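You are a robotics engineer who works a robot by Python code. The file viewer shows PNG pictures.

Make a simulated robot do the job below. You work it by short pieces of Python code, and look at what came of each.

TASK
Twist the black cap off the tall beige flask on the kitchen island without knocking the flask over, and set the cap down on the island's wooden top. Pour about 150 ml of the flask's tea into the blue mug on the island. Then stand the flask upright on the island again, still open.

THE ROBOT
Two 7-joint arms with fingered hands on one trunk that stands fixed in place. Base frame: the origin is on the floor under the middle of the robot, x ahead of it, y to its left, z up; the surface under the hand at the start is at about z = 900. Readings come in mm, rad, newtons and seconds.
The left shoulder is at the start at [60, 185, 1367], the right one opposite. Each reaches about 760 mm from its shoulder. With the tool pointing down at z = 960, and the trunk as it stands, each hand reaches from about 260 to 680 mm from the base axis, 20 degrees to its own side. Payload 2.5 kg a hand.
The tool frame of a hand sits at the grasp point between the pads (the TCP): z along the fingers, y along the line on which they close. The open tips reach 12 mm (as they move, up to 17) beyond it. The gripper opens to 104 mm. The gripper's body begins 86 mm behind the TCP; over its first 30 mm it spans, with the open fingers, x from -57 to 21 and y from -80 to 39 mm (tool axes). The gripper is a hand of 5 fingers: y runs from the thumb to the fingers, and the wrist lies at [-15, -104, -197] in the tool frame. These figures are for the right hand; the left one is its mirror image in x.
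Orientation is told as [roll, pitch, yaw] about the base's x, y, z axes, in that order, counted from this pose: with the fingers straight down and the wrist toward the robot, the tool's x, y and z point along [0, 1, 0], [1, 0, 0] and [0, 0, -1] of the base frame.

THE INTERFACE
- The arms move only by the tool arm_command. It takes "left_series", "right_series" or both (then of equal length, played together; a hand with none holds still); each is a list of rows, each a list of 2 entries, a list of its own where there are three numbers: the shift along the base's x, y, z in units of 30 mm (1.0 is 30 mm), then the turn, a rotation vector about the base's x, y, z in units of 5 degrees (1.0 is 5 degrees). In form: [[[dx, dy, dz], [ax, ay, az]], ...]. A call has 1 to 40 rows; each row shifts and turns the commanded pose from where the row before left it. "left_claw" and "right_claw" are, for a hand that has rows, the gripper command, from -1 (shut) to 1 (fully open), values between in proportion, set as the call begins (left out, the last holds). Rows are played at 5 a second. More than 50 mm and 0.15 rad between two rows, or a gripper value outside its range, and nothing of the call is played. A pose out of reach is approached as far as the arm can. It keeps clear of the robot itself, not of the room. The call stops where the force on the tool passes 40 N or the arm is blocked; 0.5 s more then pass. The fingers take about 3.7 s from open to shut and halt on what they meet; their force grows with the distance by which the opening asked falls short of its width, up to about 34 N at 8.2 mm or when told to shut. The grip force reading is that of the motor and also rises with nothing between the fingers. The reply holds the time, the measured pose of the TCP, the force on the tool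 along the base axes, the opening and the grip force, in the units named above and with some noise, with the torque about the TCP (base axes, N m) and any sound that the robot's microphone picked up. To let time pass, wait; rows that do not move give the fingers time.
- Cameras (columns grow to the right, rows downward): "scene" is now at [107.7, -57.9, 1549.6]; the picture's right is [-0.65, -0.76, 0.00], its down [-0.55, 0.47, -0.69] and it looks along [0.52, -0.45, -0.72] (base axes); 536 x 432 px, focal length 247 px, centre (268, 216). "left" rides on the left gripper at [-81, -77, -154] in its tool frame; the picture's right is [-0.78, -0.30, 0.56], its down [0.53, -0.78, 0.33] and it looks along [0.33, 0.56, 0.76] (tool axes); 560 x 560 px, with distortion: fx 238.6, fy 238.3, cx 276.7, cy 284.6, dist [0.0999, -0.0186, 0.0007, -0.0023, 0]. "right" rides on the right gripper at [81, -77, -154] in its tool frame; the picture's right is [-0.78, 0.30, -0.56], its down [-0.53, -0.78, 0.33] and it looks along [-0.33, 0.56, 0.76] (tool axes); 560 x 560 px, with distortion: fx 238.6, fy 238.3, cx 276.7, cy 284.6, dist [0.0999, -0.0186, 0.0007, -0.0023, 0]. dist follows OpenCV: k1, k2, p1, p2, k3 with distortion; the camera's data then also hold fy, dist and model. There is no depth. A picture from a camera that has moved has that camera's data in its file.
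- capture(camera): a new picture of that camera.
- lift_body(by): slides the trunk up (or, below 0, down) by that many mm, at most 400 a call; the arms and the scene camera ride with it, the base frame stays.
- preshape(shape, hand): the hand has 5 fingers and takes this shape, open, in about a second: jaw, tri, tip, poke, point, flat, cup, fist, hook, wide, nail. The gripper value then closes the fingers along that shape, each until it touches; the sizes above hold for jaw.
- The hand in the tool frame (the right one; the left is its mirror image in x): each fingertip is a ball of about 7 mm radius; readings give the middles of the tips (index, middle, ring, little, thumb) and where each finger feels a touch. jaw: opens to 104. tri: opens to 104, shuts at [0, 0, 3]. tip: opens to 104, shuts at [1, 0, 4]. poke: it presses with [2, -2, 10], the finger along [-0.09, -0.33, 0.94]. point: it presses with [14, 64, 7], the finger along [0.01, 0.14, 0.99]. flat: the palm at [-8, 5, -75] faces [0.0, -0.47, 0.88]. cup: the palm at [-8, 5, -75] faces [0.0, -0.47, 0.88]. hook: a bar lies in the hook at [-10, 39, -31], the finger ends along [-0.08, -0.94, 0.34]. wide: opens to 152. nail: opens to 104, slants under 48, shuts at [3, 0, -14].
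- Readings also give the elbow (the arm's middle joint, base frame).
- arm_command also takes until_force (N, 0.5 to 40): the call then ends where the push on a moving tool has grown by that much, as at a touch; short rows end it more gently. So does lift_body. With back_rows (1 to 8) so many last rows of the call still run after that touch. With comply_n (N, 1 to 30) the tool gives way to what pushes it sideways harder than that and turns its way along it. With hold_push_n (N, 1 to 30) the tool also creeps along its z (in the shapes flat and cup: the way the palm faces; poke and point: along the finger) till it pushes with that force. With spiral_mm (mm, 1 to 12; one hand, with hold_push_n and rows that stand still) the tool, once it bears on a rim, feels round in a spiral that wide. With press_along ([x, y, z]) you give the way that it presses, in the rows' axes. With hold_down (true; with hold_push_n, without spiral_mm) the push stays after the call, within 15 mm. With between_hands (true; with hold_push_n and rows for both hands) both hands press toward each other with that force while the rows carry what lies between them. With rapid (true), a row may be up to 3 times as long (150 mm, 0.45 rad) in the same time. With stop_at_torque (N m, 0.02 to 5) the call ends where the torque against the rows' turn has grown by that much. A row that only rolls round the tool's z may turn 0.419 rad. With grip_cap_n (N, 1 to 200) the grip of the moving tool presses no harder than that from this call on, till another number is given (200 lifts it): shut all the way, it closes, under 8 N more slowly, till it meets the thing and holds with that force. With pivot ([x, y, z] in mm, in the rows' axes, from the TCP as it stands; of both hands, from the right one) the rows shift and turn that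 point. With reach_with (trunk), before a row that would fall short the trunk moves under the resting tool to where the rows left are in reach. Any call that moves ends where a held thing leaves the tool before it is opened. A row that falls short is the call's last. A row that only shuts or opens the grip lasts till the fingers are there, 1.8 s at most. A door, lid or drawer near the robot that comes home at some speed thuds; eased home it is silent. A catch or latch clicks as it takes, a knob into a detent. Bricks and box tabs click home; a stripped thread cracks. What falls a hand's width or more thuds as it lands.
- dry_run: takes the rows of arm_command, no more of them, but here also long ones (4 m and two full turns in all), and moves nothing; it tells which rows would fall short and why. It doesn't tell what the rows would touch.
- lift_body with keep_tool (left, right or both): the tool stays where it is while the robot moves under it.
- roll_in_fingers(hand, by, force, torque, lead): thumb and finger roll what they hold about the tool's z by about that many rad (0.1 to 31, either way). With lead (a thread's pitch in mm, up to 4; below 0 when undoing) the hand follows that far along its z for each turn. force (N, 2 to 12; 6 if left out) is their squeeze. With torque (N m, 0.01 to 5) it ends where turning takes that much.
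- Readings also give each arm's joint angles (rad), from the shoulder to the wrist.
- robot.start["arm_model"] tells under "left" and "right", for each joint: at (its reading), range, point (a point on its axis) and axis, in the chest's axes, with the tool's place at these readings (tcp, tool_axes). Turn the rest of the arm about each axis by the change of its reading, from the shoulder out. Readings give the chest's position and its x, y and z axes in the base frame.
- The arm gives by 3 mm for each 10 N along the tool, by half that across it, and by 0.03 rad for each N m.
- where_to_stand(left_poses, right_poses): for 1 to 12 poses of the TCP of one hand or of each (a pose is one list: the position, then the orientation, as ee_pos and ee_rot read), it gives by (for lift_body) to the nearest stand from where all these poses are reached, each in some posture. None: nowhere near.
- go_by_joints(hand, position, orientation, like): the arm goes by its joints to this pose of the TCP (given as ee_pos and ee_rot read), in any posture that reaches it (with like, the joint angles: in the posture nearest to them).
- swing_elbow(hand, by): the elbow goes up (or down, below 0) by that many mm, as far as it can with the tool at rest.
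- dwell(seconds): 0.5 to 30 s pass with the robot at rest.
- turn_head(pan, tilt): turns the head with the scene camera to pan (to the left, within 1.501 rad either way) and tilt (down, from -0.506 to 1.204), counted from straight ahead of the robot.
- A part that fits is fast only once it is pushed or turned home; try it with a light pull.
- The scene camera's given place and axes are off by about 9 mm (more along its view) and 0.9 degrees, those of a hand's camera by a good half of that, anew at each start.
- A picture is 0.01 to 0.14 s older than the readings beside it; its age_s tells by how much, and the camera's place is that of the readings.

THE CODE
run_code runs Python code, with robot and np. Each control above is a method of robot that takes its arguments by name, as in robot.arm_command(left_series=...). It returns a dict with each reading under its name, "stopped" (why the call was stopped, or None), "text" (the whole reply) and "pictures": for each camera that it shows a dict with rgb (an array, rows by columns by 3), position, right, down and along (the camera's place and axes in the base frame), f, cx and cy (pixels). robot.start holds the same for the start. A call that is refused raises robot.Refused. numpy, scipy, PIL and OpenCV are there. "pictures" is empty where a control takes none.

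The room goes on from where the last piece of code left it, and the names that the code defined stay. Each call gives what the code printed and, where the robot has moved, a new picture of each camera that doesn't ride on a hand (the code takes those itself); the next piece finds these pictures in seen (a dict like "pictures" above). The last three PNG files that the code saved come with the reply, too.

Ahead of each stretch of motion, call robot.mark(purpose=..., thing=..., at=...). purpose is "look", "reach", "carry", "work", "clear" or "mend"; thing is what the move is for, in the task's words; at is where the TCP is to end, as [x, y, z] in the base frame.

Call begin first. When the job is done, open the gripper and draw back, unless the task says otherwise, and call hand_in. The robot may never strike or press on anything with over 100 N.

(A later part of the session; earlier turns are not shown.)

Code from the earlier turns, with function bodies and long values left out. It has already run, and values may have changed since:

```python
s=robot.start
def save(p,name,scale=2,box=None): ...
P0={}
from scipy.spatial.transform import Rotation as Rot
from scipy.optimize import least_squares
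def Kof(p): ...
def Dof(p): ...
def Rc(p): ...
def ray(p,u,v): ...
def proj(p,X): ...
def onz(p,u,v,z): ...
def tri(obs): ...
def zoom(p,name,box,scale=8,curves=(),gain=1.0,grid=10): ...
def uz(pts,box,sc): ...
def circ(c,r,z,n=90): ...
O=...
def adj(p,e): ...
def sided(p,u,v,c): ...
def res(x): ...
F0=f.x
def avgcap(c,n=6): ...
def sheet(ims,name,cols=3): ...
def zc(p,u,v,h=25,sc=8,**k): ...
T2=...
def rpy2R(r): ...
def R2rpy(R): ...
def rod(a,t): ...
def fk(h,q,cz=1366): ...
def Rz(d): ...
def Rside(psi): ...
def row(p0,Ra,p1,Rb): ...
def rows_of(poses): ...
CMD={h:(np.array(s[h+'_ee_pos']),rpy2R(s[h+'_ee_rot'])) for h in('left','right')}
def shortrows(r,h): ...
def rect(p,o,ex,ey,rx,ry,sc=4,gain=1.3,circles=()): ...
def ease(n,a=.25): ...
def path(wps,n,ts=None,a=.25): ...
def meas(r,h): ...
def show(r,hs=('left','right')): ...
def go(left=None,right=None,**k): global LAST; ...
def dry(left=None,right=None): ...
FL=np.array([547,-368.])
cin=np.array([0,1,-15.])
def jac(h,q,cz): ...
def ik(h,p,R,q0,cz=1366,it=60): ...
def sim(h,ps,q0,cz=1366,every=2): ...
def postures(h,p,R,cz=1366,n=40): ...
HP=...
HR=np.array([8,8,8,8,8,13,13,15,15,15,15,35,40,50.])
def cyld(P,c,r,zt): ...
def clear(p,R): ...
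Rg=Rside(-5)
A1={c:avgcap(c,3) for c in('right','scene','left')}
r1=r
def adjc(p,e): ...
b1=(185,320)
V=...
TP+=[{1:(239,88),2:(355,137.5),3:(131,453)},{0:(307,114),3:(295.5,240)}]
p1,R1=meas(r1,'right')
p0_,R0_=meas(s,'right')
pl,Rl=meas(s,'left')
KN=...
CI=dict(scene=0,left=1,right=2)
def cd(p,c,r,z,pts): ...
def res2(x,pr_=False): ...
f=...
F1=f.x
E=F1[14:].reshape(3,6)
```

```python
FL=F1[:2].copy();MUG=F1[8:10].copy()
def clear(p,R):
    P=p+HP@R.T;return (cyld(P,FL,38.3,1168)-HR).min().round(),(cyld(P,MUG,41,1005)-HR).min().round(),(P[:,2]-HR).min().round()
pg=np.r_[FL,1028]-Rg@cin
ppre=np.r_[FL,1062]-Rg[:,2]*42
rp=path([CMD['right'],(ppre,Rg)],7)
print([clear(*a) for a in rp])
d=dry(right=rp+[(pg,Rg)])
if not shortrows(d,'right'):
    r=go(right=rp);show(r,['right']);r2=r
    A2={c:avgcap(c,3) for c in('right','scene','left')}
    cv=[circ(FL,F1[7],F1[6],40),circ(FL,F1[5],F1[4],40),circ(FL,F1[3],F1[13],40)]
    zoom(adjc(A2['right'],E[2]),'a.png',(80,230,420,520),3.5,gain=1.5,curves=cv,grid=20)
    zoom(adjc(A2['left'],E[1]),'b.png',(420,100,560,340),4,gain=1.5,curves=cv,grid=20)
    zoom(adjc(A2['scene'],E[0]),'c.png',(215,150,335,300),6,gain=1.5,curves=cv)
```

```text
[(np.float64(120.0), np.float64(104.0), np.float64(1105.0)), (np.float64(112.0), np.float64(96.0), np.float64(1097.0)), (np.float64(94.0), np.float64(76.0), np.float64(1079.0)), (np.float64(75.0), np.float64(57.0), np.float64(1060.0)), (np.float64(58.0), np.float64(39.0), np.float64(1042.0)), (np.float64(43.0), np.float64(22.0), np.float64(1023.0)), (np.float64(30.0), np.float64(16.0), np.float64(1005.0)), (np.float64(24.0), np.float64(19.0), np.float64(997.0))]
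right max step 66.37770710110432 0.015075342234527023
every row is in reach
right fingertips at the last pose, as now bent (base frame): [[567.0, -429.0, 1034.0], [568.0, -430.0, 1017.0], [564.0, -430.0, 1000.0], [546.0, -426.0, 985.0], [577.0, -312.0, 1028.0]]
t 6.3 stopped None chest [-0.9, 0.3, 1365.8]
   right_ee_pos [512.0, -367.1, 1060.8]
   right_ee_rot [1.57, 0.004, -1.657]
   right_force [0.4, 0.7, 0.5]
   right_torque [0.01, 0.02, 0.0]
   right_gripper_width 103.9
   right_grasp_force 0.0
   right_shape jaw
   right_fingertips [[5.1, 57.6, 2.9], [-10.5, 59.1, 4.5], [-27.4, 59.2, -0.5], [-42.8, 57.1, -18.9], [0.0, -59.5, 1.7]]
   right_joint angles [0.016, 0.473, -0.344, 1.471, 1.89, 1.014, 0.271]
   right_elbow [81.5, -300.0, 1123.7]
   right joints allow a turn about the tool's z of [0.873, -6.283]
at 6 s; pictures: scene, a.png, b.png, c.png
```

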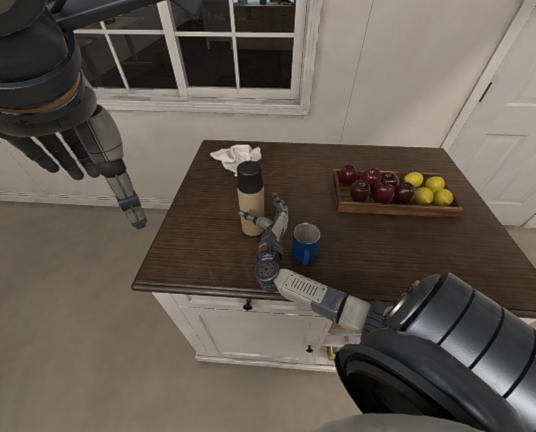

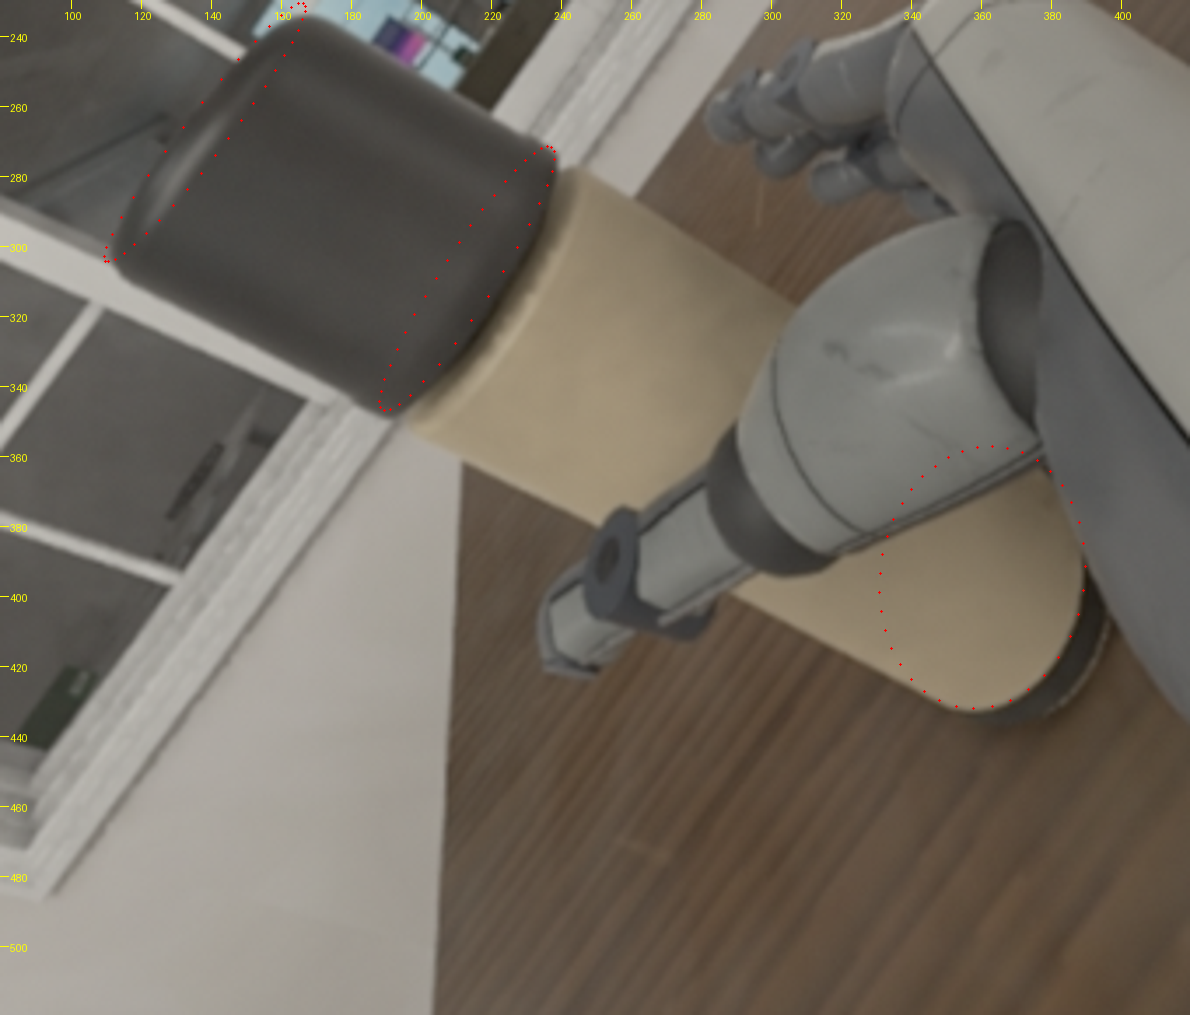

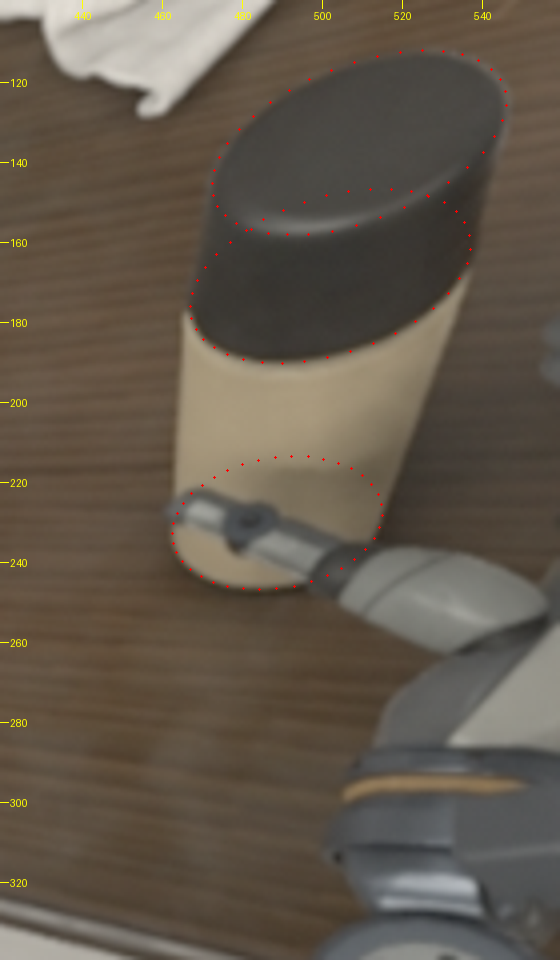

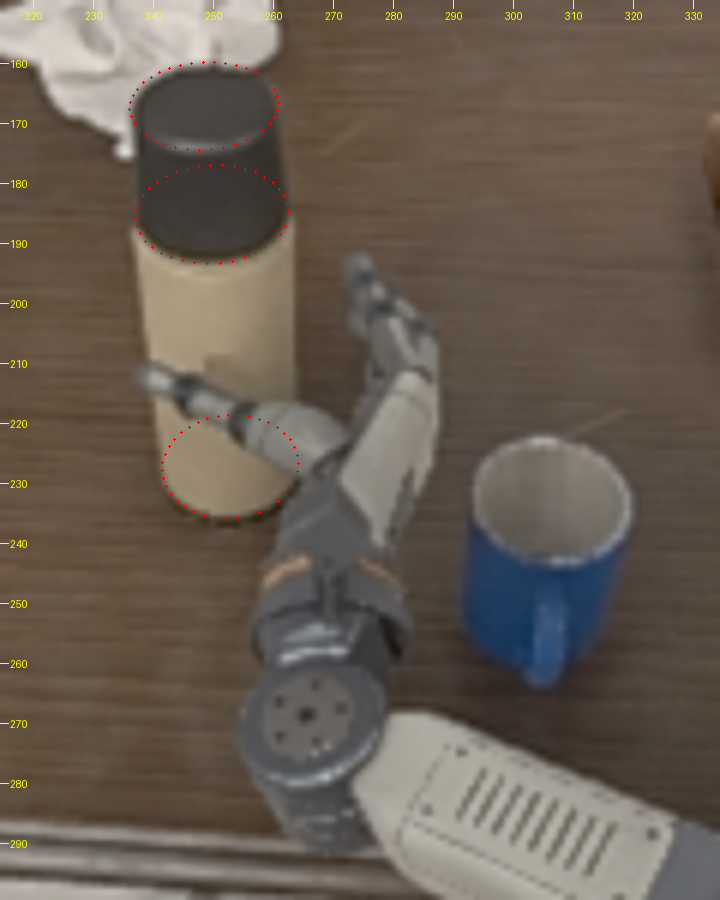

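```python
b2=(80,230)
V.append(('right',A2['right'],dict(capb=uz([(559,170),(540,235),(490,315),(430,385)],b2,3.5),base=uz([(1084,600),(1060,665),(1015,703),(970,710)],b2,3.5),foot=uz([(1103,630),(1075,690),(1030,722)],b2,3.5),
  side=uz([(595,176),(690,236),(785,297),(430,442),(510,482),(590,521),(750,602),(900,680)],b2,3.5))))
p2,R2=meas(r2,'right')
KN+=[(0,p2+R2@[0,-59.5,1.7],uz([(153,377)],(215,150),6)[0]),(0,p2+R2@[5.1,57.6,2.9],uz([(358,269)],(215,150),6)[0]),(1,p2+R2@[0,-59.5,1.7],uz([(190,510)],(420,100),4)[0])]
f=least_squares(res2,F1,x_scale=np.r_[np.ones(14),np.tile([1,1,1,.002,.002,.002],3)],loss='soft_l1')
print(f.x[:14],f.x[14:].reshape(3,6),f.cost); print(np.sqrt(np.diag(np.linalg.inv(f.jac.T@f.jac)))[:14])
if np.linalg.norm(f.x[:2]-FL)<5:
    F1=f.x;E=F1[14:].reshape(3,6);FL=F1[:2].copy();MUG=F1[8:10].copy()
    pg=np.r_[FL,1026]-Rg@cin
    robot.mark(purpose='reach',thing='beige flask',at=pg.tolist())
    r=go(right=path([CMD['right'],(pg,Rg)],6));show(r,['right']);r3=r
    A3={c:avgcap(c,3) for c in('right','scene','left')}
    cv=[circ(FL,F1[7],F1[6],40),circ(FL,F1[5],F1[4],40),circ(FL,F1[3],F1[13],40),circ(FL,F1[3],1026,40)]
    zoom(adjc(A3['right'],E[2]),'a.png',(20,120,440,480),2.6,gain=1.5,curves=cv,grid=20)
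    sheet([zoom(adjc(A3['left'],E[1]),None,(420,100,560,300),4,gain=1.5,curves=cv,grid=20),zoom(adjc(A3['scene'],E[0]),None,(205,150,305,280),6,gain=1.5,curves=cv)],'b.png',2)
```

```text
[ 557.326 -372.734  903.719   38.449 1100.867   36.188 1164.012   33.071  381.515 -436.682  997.333   40.587   33.302  916.118] [[-3.248 -1.017 -6.874 -0.007  0.002  0.005]
 [-0.193 -1.443  5.304  0.001  0.001 -0.001]
 [-0.63   4.032 -0.213 -0.002  0.    -0.001]] 36.27808355311632
[1.748 1.298 2.745 0.249 1.657 0.587 1.684 0.564 1.635 1.924 3.548 0.479 0.982 2.682]
t 7.9 stopped None chest [-0.8, 0.4, 1365.8]
   right_ee_pos [572.4, -374.0, 1027.4]
   right_ee_rot [1.568, 0.004, -1.657]
   right_force [-0.1, -0.9, 0.1]
   right_torque [-0.02, 0.03, 0.0]
   right_gripper_width 103.9
   right_grasp_force 0.0
   right_shape jaw
   right_fingertips [[5.1, 57.6, 2.9], [-10.5, 59.1, 4.5], [-27.4, 59.2, -0.5], [-42.8, 57.1, -18.9], [0.0, -59.5, 1.7]]
   right_joint angles [0.3, 0.363, -0.422, 0.988, 1.745, 0.929, 0.499]
   right_elbow [152.6, -273.5, 1128.0]
   right joints allow a turn about the tool's z of [0.873, -0.524]
at 8 s; pictures: scene, a.png, b.png
```

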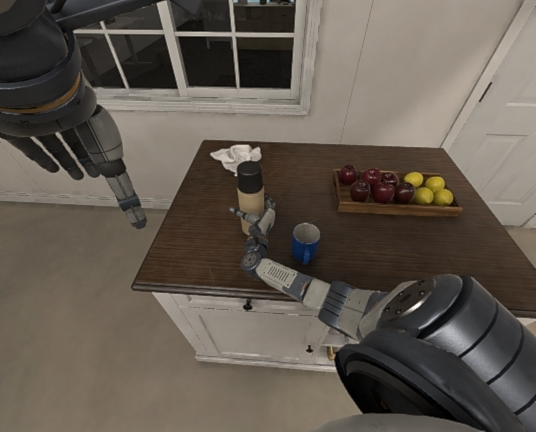

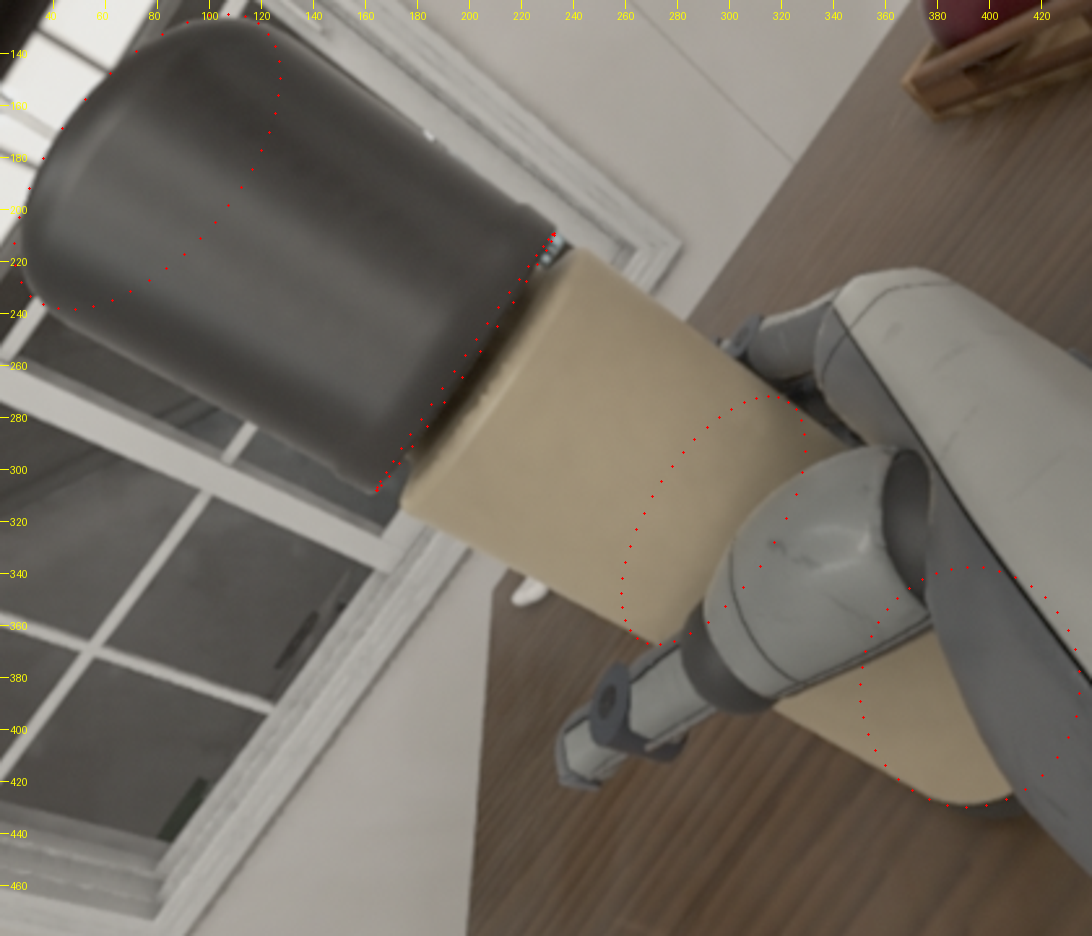

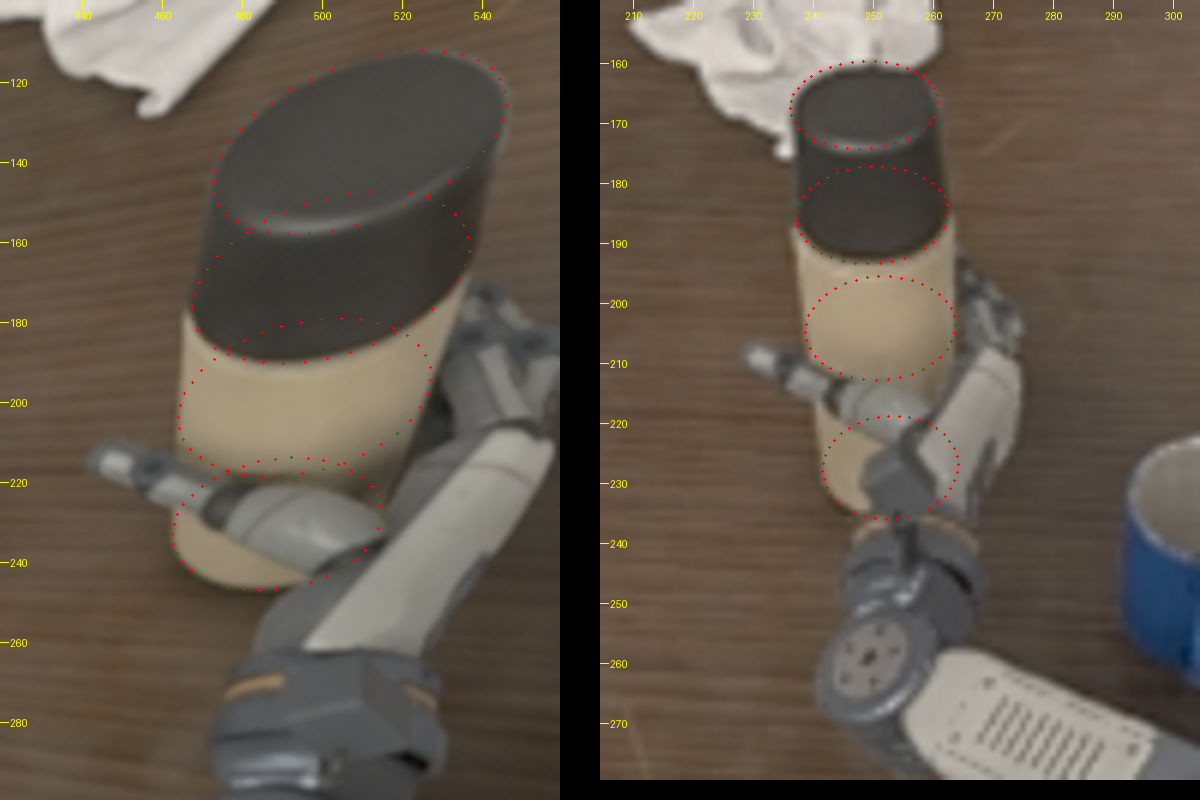

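```python
c=[robot.capture(camera='scene') for _ in range(3)]
print([(a.get('t'),a.get('right_force')) for a in c],c[0].keys())
r=go(right=[CMD['right']]*2,right_claw=-1);show(r,['right']);r4=r
A4={c:avgcap(c,3) for c in('right','scene','left')}
zoom(adjc(A4['right'],E[2]),'a.png',(20,120,440,480),2.6,gain=1.5,curves=cv,grid=20)
sheet([zoom(adjc(A4['left'],E[1]),None,(420,100,560,300),4,gain=1.5,curves=cv,grid=20),zoom(adjc(A4['scene'],E[0]),None,(205,150,305,280),6,gain=1.5,curves=cv)],'b.png',2)
```

```text
[(None, None), (None, None), (None, None)] dict_keys(['stopped', 'text', 'taken', 'pictures'])
t 10.2 stopped None chest [-0.8, 0.2, 1365.8]
   right_ee_pos [572.5, -374.4, 1027.5]
   right_ee_rot [1.567, -0.011, -1.657]
   right_force [1.1, -2.6, 1.1]
   right_mean force [0.04, -1.35, 0.31]
   right_torque [-0.39, 0.08, 0.09]
   right_gripper_width 54.9
   right_grasp_force 34.1
   right_shape jaw
   right_fingertips [[4.3, 38.1, 4.7], [-11.3, 38.3, 3.6], [-27.9, 39.6, -0.3], [-43.0, 41.9, -13.2], [1.4, -36.1, 2.8]]
   right_touch [[4.9, 35.3, 1.1], [-11.0, 35.0, 1.1], [-27.8, 35.3, -1.1], [-43.1, 37.9, -15.6], [0.7, -33.2, -3.7]]
   right_joint angles [0.302, 0.365, -0.426, 0.979, 1.735, 0.932, 0.497]
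   right_elbow [152.6, -273.5, 1128.0]
   right joints allow a turn about the tool's z of [0.873, -0.524]
at 10 s; pictures: scene, a.png, b.png
```

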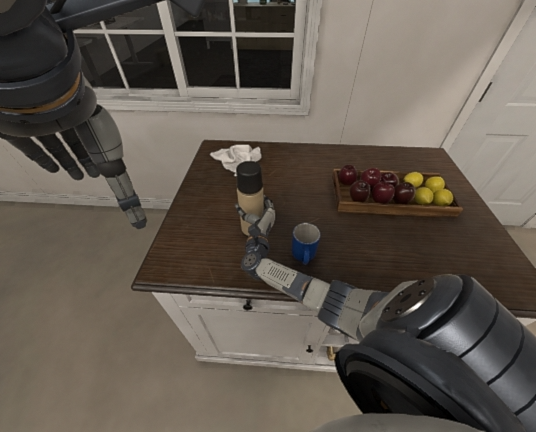

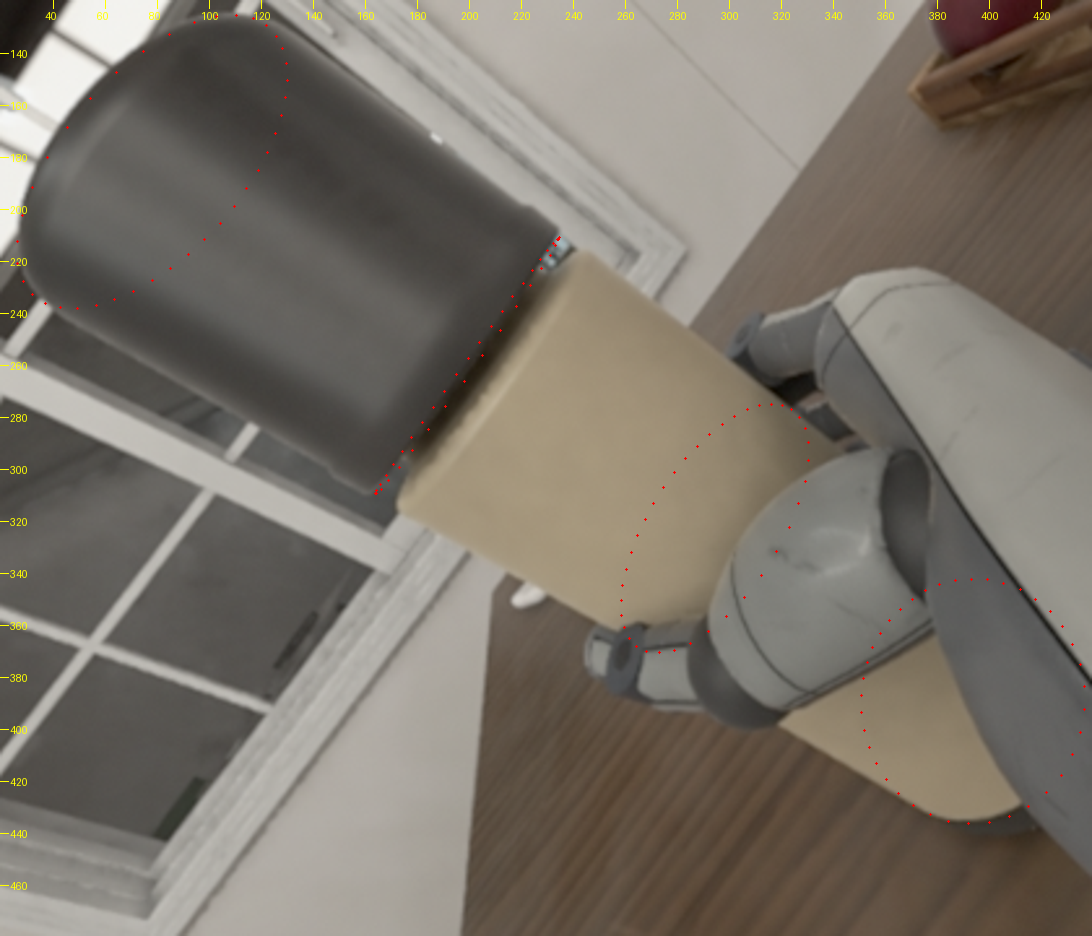

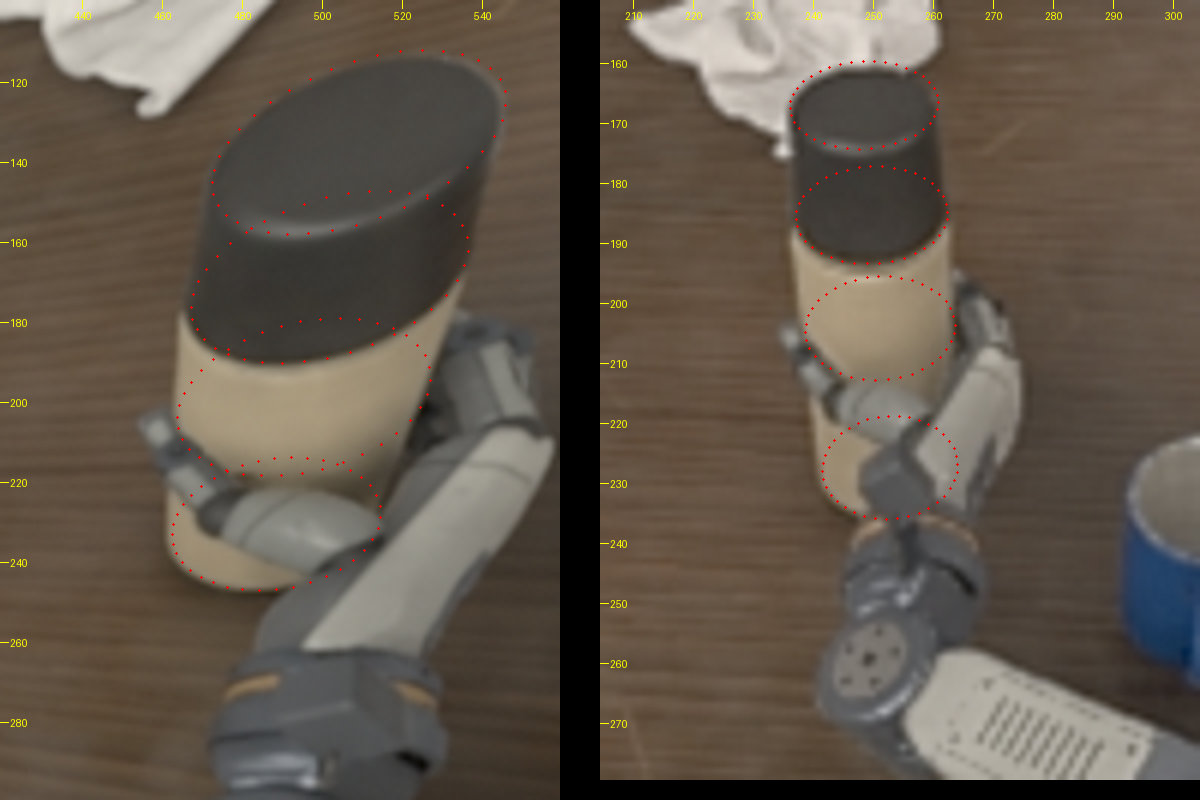

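```python
W=np.array([400,-5.]);Rh=Rside(65);ph=np.r_[W,1052]-Rh@cin
pm,Rm=np.array([535,-300,1052.]),Rside(8)
rp=path([CMD['right'],(pg+[-3,6,18],Rside(-4)),(pm,Rm)],9,ts=[0,.35,1])
d=dry(right=rp+path([(pm,Rm),(ph,Rh)],14)[1:])
if not shortrows(d,'right'):
    robot.mark(purpose='carry',thing='beige flask',at=ph.tolist())
    r=go(right=rp+[rp[-1]]*3);show(r,['right']);r5=r
    A5={c:avgcap(c,3) for c in('right','scene','left')}
    zoom(adjc(A5['right'],E[2]),'a.png',(20,120,440,480),2.6,gain=1.5,grid=20)
    save(A5['left'],'b.png')
```

```text
right max step 28.94273701743865 0.08592945073680432
every row is in reach
right fingertips at the last pose, as now bent (base frame): [[442.0, -3.0, 1057.0], [442.0, -3.0, 1041.0], [442.0, -8.0, 1024.0], [438.0, -20.0, 1009.0], [374.0, 27.0, 1053.0]]
t 12.8 stopped None chest [0.7, -0.3, 1366.0]
   right_ee_pos [535.1, -299.6, 1052.7]
   right_ee_rot [1.574, 0.004, -1.432]
   right_force [0.4, -1.0, -7.3]
   right_mean force [-0.23, 0.21, -6.78]
   right_torque [0.0, -0.11, -0.01]
   right_gripper_width 50.4
   right_grasp_force 33.4
   right_shape jaw
   right_fingertips [[5.1, 35.9, 2.2], [-11.6, 33.6, 2.9], [-28.1, 36.2, 0.5], [-43.0, 39.9, -13.3], [0.2, -34.3, 1.7]]
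   right_touch [[6.1, 35.7, -7.1], [-11.5, 30.2, 0.5], [-27.8, 34.1, -4.3], [-44.2, 34.9, -21.0], [0.1, -32.7, -4.3]]
   right_joint angles [0.054, 0.469, -0.454, 1.44, 1.808, 0.887, 0.351]
   right_elbow [91.3, -296.4, 1125.7]
   right joints allow a turn about the tool's z of [0.873, -1.571]
at 13 s; pictures: scene, a.png, b.png
```

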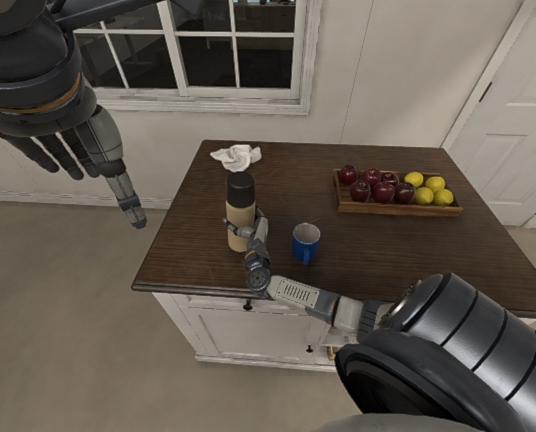

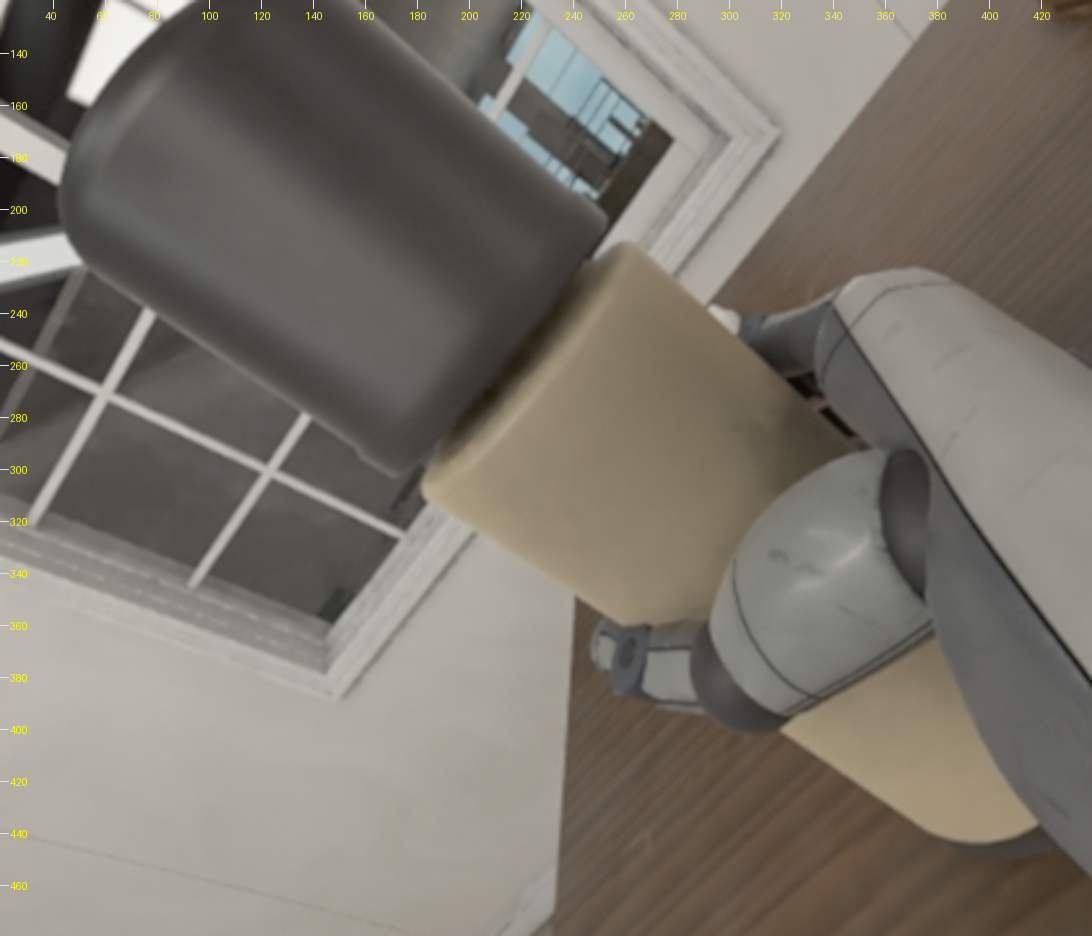

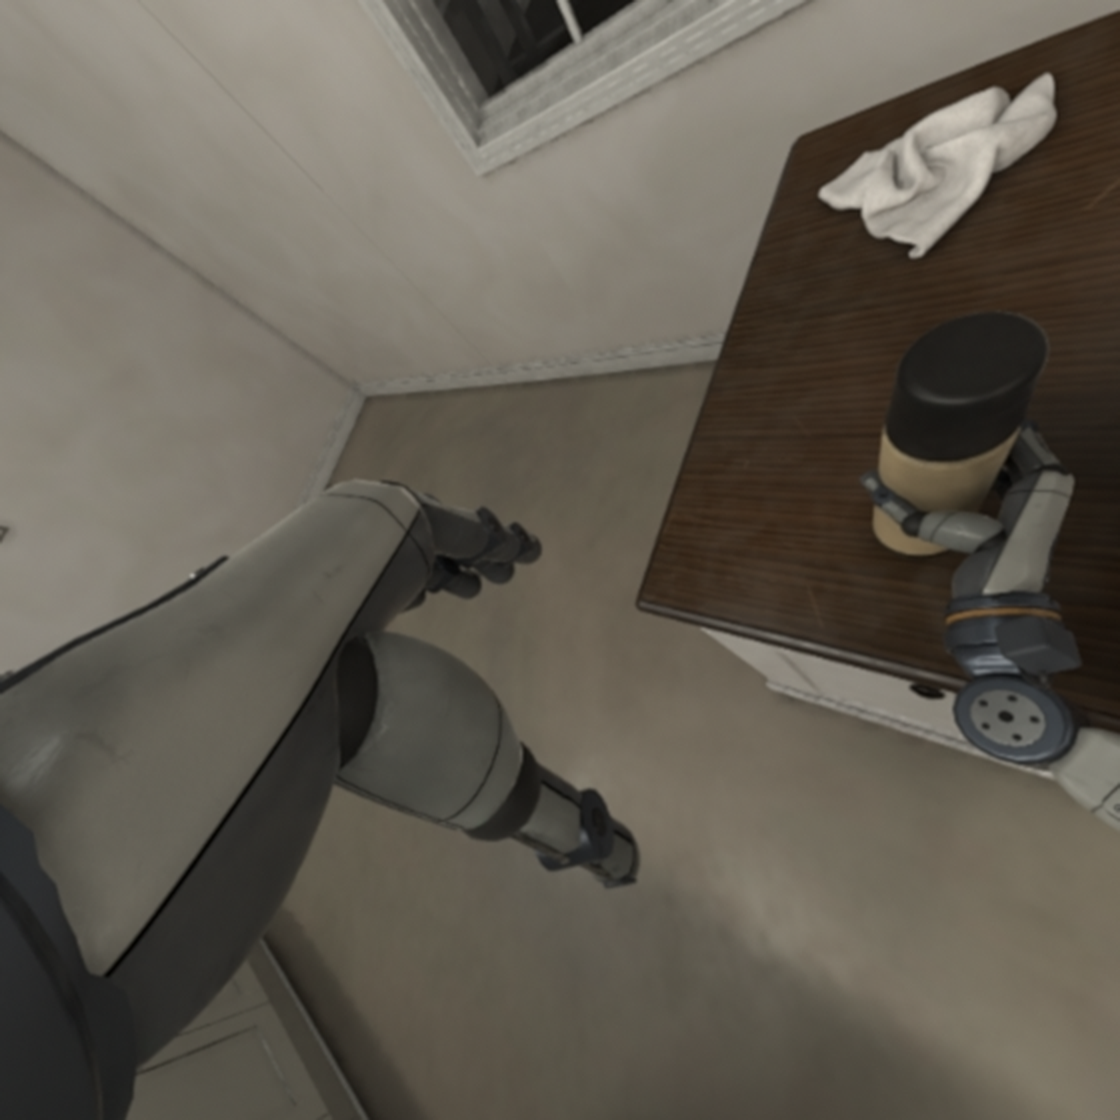

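```python
from scipy.ndimage import map_coordinates,gaussian_filter
p=adjc(A3['right'],E[2]);b3=(20,120)
for u,v in uz([(290,36),(350,80),(450,155),(516,202),(528,204),(554,229),(585,249),(690,326),(820,428),(60,318),(200,396),(325,464),(340,475),(372,492),(405,509),(500,560),(650,641),(790,718),(910,788),(541,262),(412,462)],b3,2.6):
    o,d=ray(p,u,v);t=(FL-o[:2])@d[:2]/(d[:2]@d[:2]);X=o+t*d;print(round(np.linalg.norm(X[:2]-FL),1),round(X[2]-904,1),end=' | ')
print()
for u,v in uz([(230,22),(170,33),(100,85),(50,155),(24,225)],b3,2.6):
    o,d=ray(p,u,v);T=np.linspace(60,250,800);X=o+T[:,None]*d;rr=np.linalg.norm(X[:,:2]-FL,axis=1);i=np.argmin(rr)
    print([(q,round(np.interp(q,rr[:i][::-1],X[:i,2][::-1])-904,1)) for q in(33,31,28) if q>rr[i]],rr[i].round(1))
```

```text
34.9 255.2 | 35.3 244.0 | 35.7 222.9 | 36.4 207.3 | 37.7 205.0 | 36.9 197.6 | 37.6 189.5 | 38.5 157.8 | 38.0 109.8 | 33.8 256.7 | 35.1 233.1 | 36.0 208.2 | 36.6 204.6 | 36.8 197.4 | 36.8 189.7 | 37.2 165.2 | 37.5 119.4 | 37.5 67.9 | 38.1 16.0 | 29.0 195.8 | 27.1 194.1 | 
[(33, np.float64(258.5)), (31, np.float64(260.9))] 30.1
[(33, np.float64(259.7)), (31, np.float64(260.9)), (28, np.float64(262.9))] 21.8
[(33, np.float64(260.0)), (31, np.float64(260.9)), (28, np.float64(262.3))] 6.5
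[(33, np.float64(259.7)), (31, np.float64(260.6)), (28, np.float64(262.1))] 9.3
[(33, np.float64(259.4)), (31, np.float64(260.6)), (28, np.float64(262.6))] 22.4
at 13 s; pictures: none, as the robot has not moved
```

```python
def prof(h): return np.interp(h,[0,190,197,205,208,256],[37.8,37.8,37,37,36.2,34.5])
def frame(a):
    a=a/np.linalg.norm(a);u=np.cross(a,[.3,.9,.1]);u/=np.linalg.norm(u);return u,np.cross(a,u),a
def ring(B,a,h,r,n=48):
    u,v,a=frame(a);t=np.linspace(0,2*np.pi,n,endpoint=False);N=np.outer(np.cos(t),u)+np.outer(np.sin(t),v)
    return B+h*a+r*N,N,np.cross(a,N)
def sil(p,B,a,cap=True):
    X=[];T=[];ok=[];o=p['position'];w=o-B;hc=w@a;w=w-hc*a;D=np.linalg.norm(w);w/=D;t=np.cross(a,w)
    for h in list(np.linspace(20,185,18))+(list(np.linspace(210,252,9)) if cap else []):
        r=prof(h)
        for sg in(-1,1): X.append(B+h*a+r*(r/D*w+sg*np.sqrt(max(0,1-(r/D)**2))*t));T.append(a);ok.append(D>60)
    for h,r in ([(259,33.2),(197.5,37)] if cap else [])+[(12,37.8)]:
        C,N,Tt=ring(B,a,h,r);front=N@w>r/D
        X+=list(C);T+=list(Tt);ok+=list(~front if (h>250 and hc>h) else front)
    return np.array(X),np.array(T),np.array(ok)
def inhand(x,pose):
    p,R=pose;a=np.array([1,x[3],x[4]]);a/=np.linalg.norm(a);return p+R@(np.array([0,x[1],x[2]])-x[0]*a),R@a
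def edges(p,X,T,rad):
    uv=proj(p,X);t=proj(p,X+T*.5)-uv;t/=np.linalg.norm(t,axis=1)[:,None];n=np.c_[-t[:,1],t[:,0]]
    ss=np.arange(-rad,rad+.01,.25);G=uv[:,None]+ss[None,:,None]*n[:,None]
    im=gaussian_filter(np.sqrt(np.asarray(p['rgb'],float)),(.6,.6,0))
    I=np.stack([map_coordinates(im[...,c],[G[...,1],G[...,0]],order=2,mode='nearest') for c in range(3)],-1)
    g=np.linalg.norm(np.gradient(I,axis=1),axis=2)*4;k=np.argmax(g*np.exp(-(ss/rad)**2),1);st=g[np.arange(len(k)),k]
    H,Wd=im.shape[:2];ins=(uv[:,0]>3)&(uv[:,0]<Wd-4)&(uv[:,1]>3)&(uv[:,1]<H-4)
    return uv+ss[k][:,None]*n,n,(st>.3)&ins
def fitflask(A,pose,x0,cams=('right','left','scene'),cap=True,rads=(10,7,5,3,2)):
    x=np.array(x0,float);Ps=[adjc(A[c],E[CI[c]]) for c in cams]
    for rad in rads:
        ob=[]
        for p in Ps:
            X,T,ok=sil(p,*inhand(x,pose),cap);k=min(1,200/np.linalg.norm(p['position']-pose[0]));e,n,g=edges(p,X,T,max(2,rad*k));ob.append((e,n,ok&g))
        fn=lambda x:np.concatenate([((proj(p,sil(p,*inhand(x,pose),cap)[0])-e)*n).sum(1)[m] for p,(e,n,m) in zip(Ps,ob)])
        f=least_squares(fn,x,loss='cauchy',f_scale=max(.5,rad/4),x_scale=[1,1,1,.01,.01]);x=f.x
    print('fit',x[:3],np.degrees(x[3:]),'med',np.median(np.abs(f.fun)).round(2),len(f.fun));return x
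def viewfit(A,pose,x,name,cams=('right','left','scene'),cap=True,extra=(),size=620):
    ims=[]
    for c in cams:
        p=adjc(A[c],E[CI[c]]);X,T,ok=sil(p,*inhand(x,pose),cap);uv=proj(p,np.concatenate([X]+list(extra)))
        lo=np.maximum(uv.min(0)-20,0).astype(int);hi=np.minimum(uv.max(0)+20,p['rgb'].shape[1::-1]).astype(int)
        if (hi-lo).min()>10: ims.append(zoom(p,None,(*lo,*hi),size/(hi-lo).max(),curves=[X[ok]]+list(extra),gain=1.5,grid=20))
    sheet(ims,name,len(ims))
X5=fitflask(A5,meas(r5,'right'),[126,3,-18,.05,-.04]);viewfit(A5,meas(r5,'right'),X5,'a.png')
fitflask(A5,meas(r5,'right'),X5,['right']);fitflask(A3,meas(r3,'right'),[123,1,-15,0,0]);fitflask(A3,meas(r3,'right'),[123,1,-15,0,0],['right']);fitflask(A4,meas(r4,'right'),[123,1,-15,0,0])
```

```text
fit [126.5     0.114 -21.736] [ 3.075 -3.305] med 0.32 338
fit [126.927  -0.156 -22.821] [ 2.854 -3.515] med 0.44 103
fit [123.213  -0.131 -15.663] [-0.385 -0.626] med 0.3 347
fit [123.487  -0.321 -16.301] [-0.51  -0.904] med 0.34 101
fit [122.83   -0.828 -15.641] [ 0.57  -0.834] med 0.45 348
at 13 s; pictures: a.png
```

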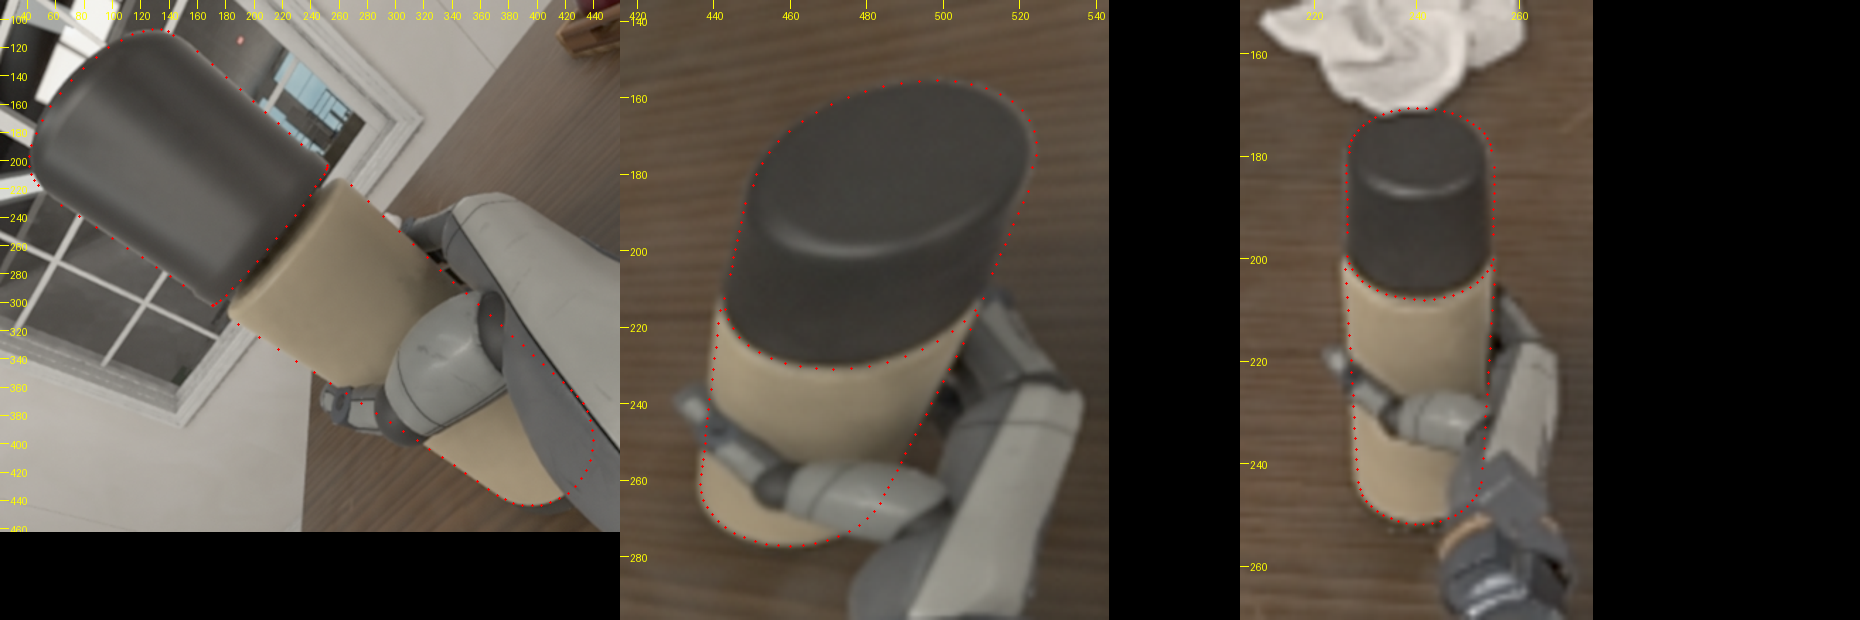

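```python
robot.mark(purpose='reach',thing='black cap',at=[400,-5,1167])
r=robot.preshape(shape='tri',hand='left');LAST=r;show(r);r6=r
A6={c:avgcap(c,3) for c in('right','scene','left')}
X6=fitflask(A6,meas(r6,'right'),X5);fitflask(A6,meas(r6,'right'),X5,['right'])
```

```text
t 13.7 stopped None chest [0.7, -0.4, 1366.0]
   left_ee_pos [379.1, -65.6, 1376.2]
   left_ee_rot [0.002, 0.0, -0.002]
   left_force [0.3, 0.4, -0.2]
   left_torque [0.01, 0.03, 0.0]
   left_gripper_width 102.1
   left_grasp_force 0.1
   left_shape tri
   left_fingertips [[-8.8, 59.0, 2.8], [8.9, 58.7, 3.9], [24.5, -7.3, -53.5], [36.9, -8.6, -57.0], [-0.3, -58.9, 1.9]]
   left_joint angles [2.232, 0.161, -1.461, 1.709, -1.539, 1.681, -1.59]
   left_elbow [271.2, 207.7, 1532.5]
   right_ee_pos [535.3, -299.8, 1052.9]
   right_ee_rot [1.574, 0.004, -1.432]
   right_force [-0.6, 0.7, -6.9]
   right_torque [0.01, -0.12, 0.01]
   right_gripper_width 50.4
   right_grasp_force 34.4
   right_shape jaw
   right_fingertips [[5.1, 35.9, 2.2], [-11.6, 33.6, 2.9], [-28.1, 36.2, 0.5], [-43.0, 39.9, -13.3], [0.2, -34.3, 1.7]]
   right_touch [[6.2, 36.5, -6.9], [-10.9, 30.1, 0.6], [-27.9, 34.0, -3.2], [-44.0, 35.6, -20.5], [0.6, -32.2, -4.6]]
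   right_joint angles [0.056, 0.469, -0.454, 1.44, 1.808, 0.887, 0.353]
   right_elbow [90.4, -298.0, 1122.0]
fit [126.549   0.037 -21.724] [ 3.049 -3.337] med 0.29 340
fit [126.963  -0.208 -22.767] [ 2.862 -3.52 ] med 0.46 101
at 14 s; pictures: scene
```

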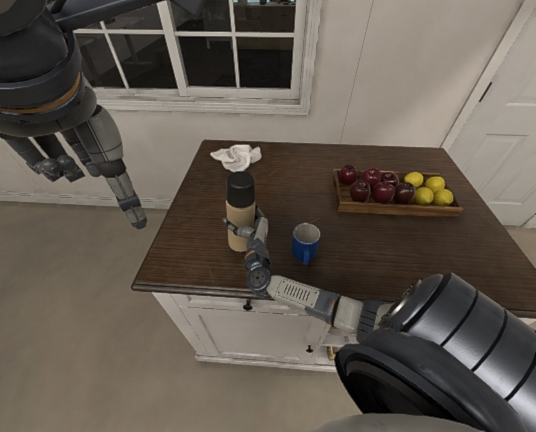

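```python
pl,Rl=meas(r6,'left')
def LL(z): return pl+np.array([[25,y,z] for y in range(-30,41,10)])@Rl.T
tp=pl+np.array(r6['left_fingertips'])@Rl.T
sheet([zoom(adjc(A6['scene'],E[0]),None,(0,100,160,240),5,gain=2.2,curves=[tp,LL(-15),LL(-25)]),zoom(adjc(A6['left'],E[1]),None,(150,220,370,460),3,gain=2,curves=[tp,LL(-15),LL(-25)],grid=20)],'a.png',2)
rect(adjc(A6['scene'],E[0]),pl+Rl@[25,0,0],Rl[:,1],Rl[:,2],(-90,90),(-120,30),4,gain=2.2,circles=[(-7.3,-53.5,7)]).save('b.png')
```

```text
at 14 s; pictures: a.png, b.png
```

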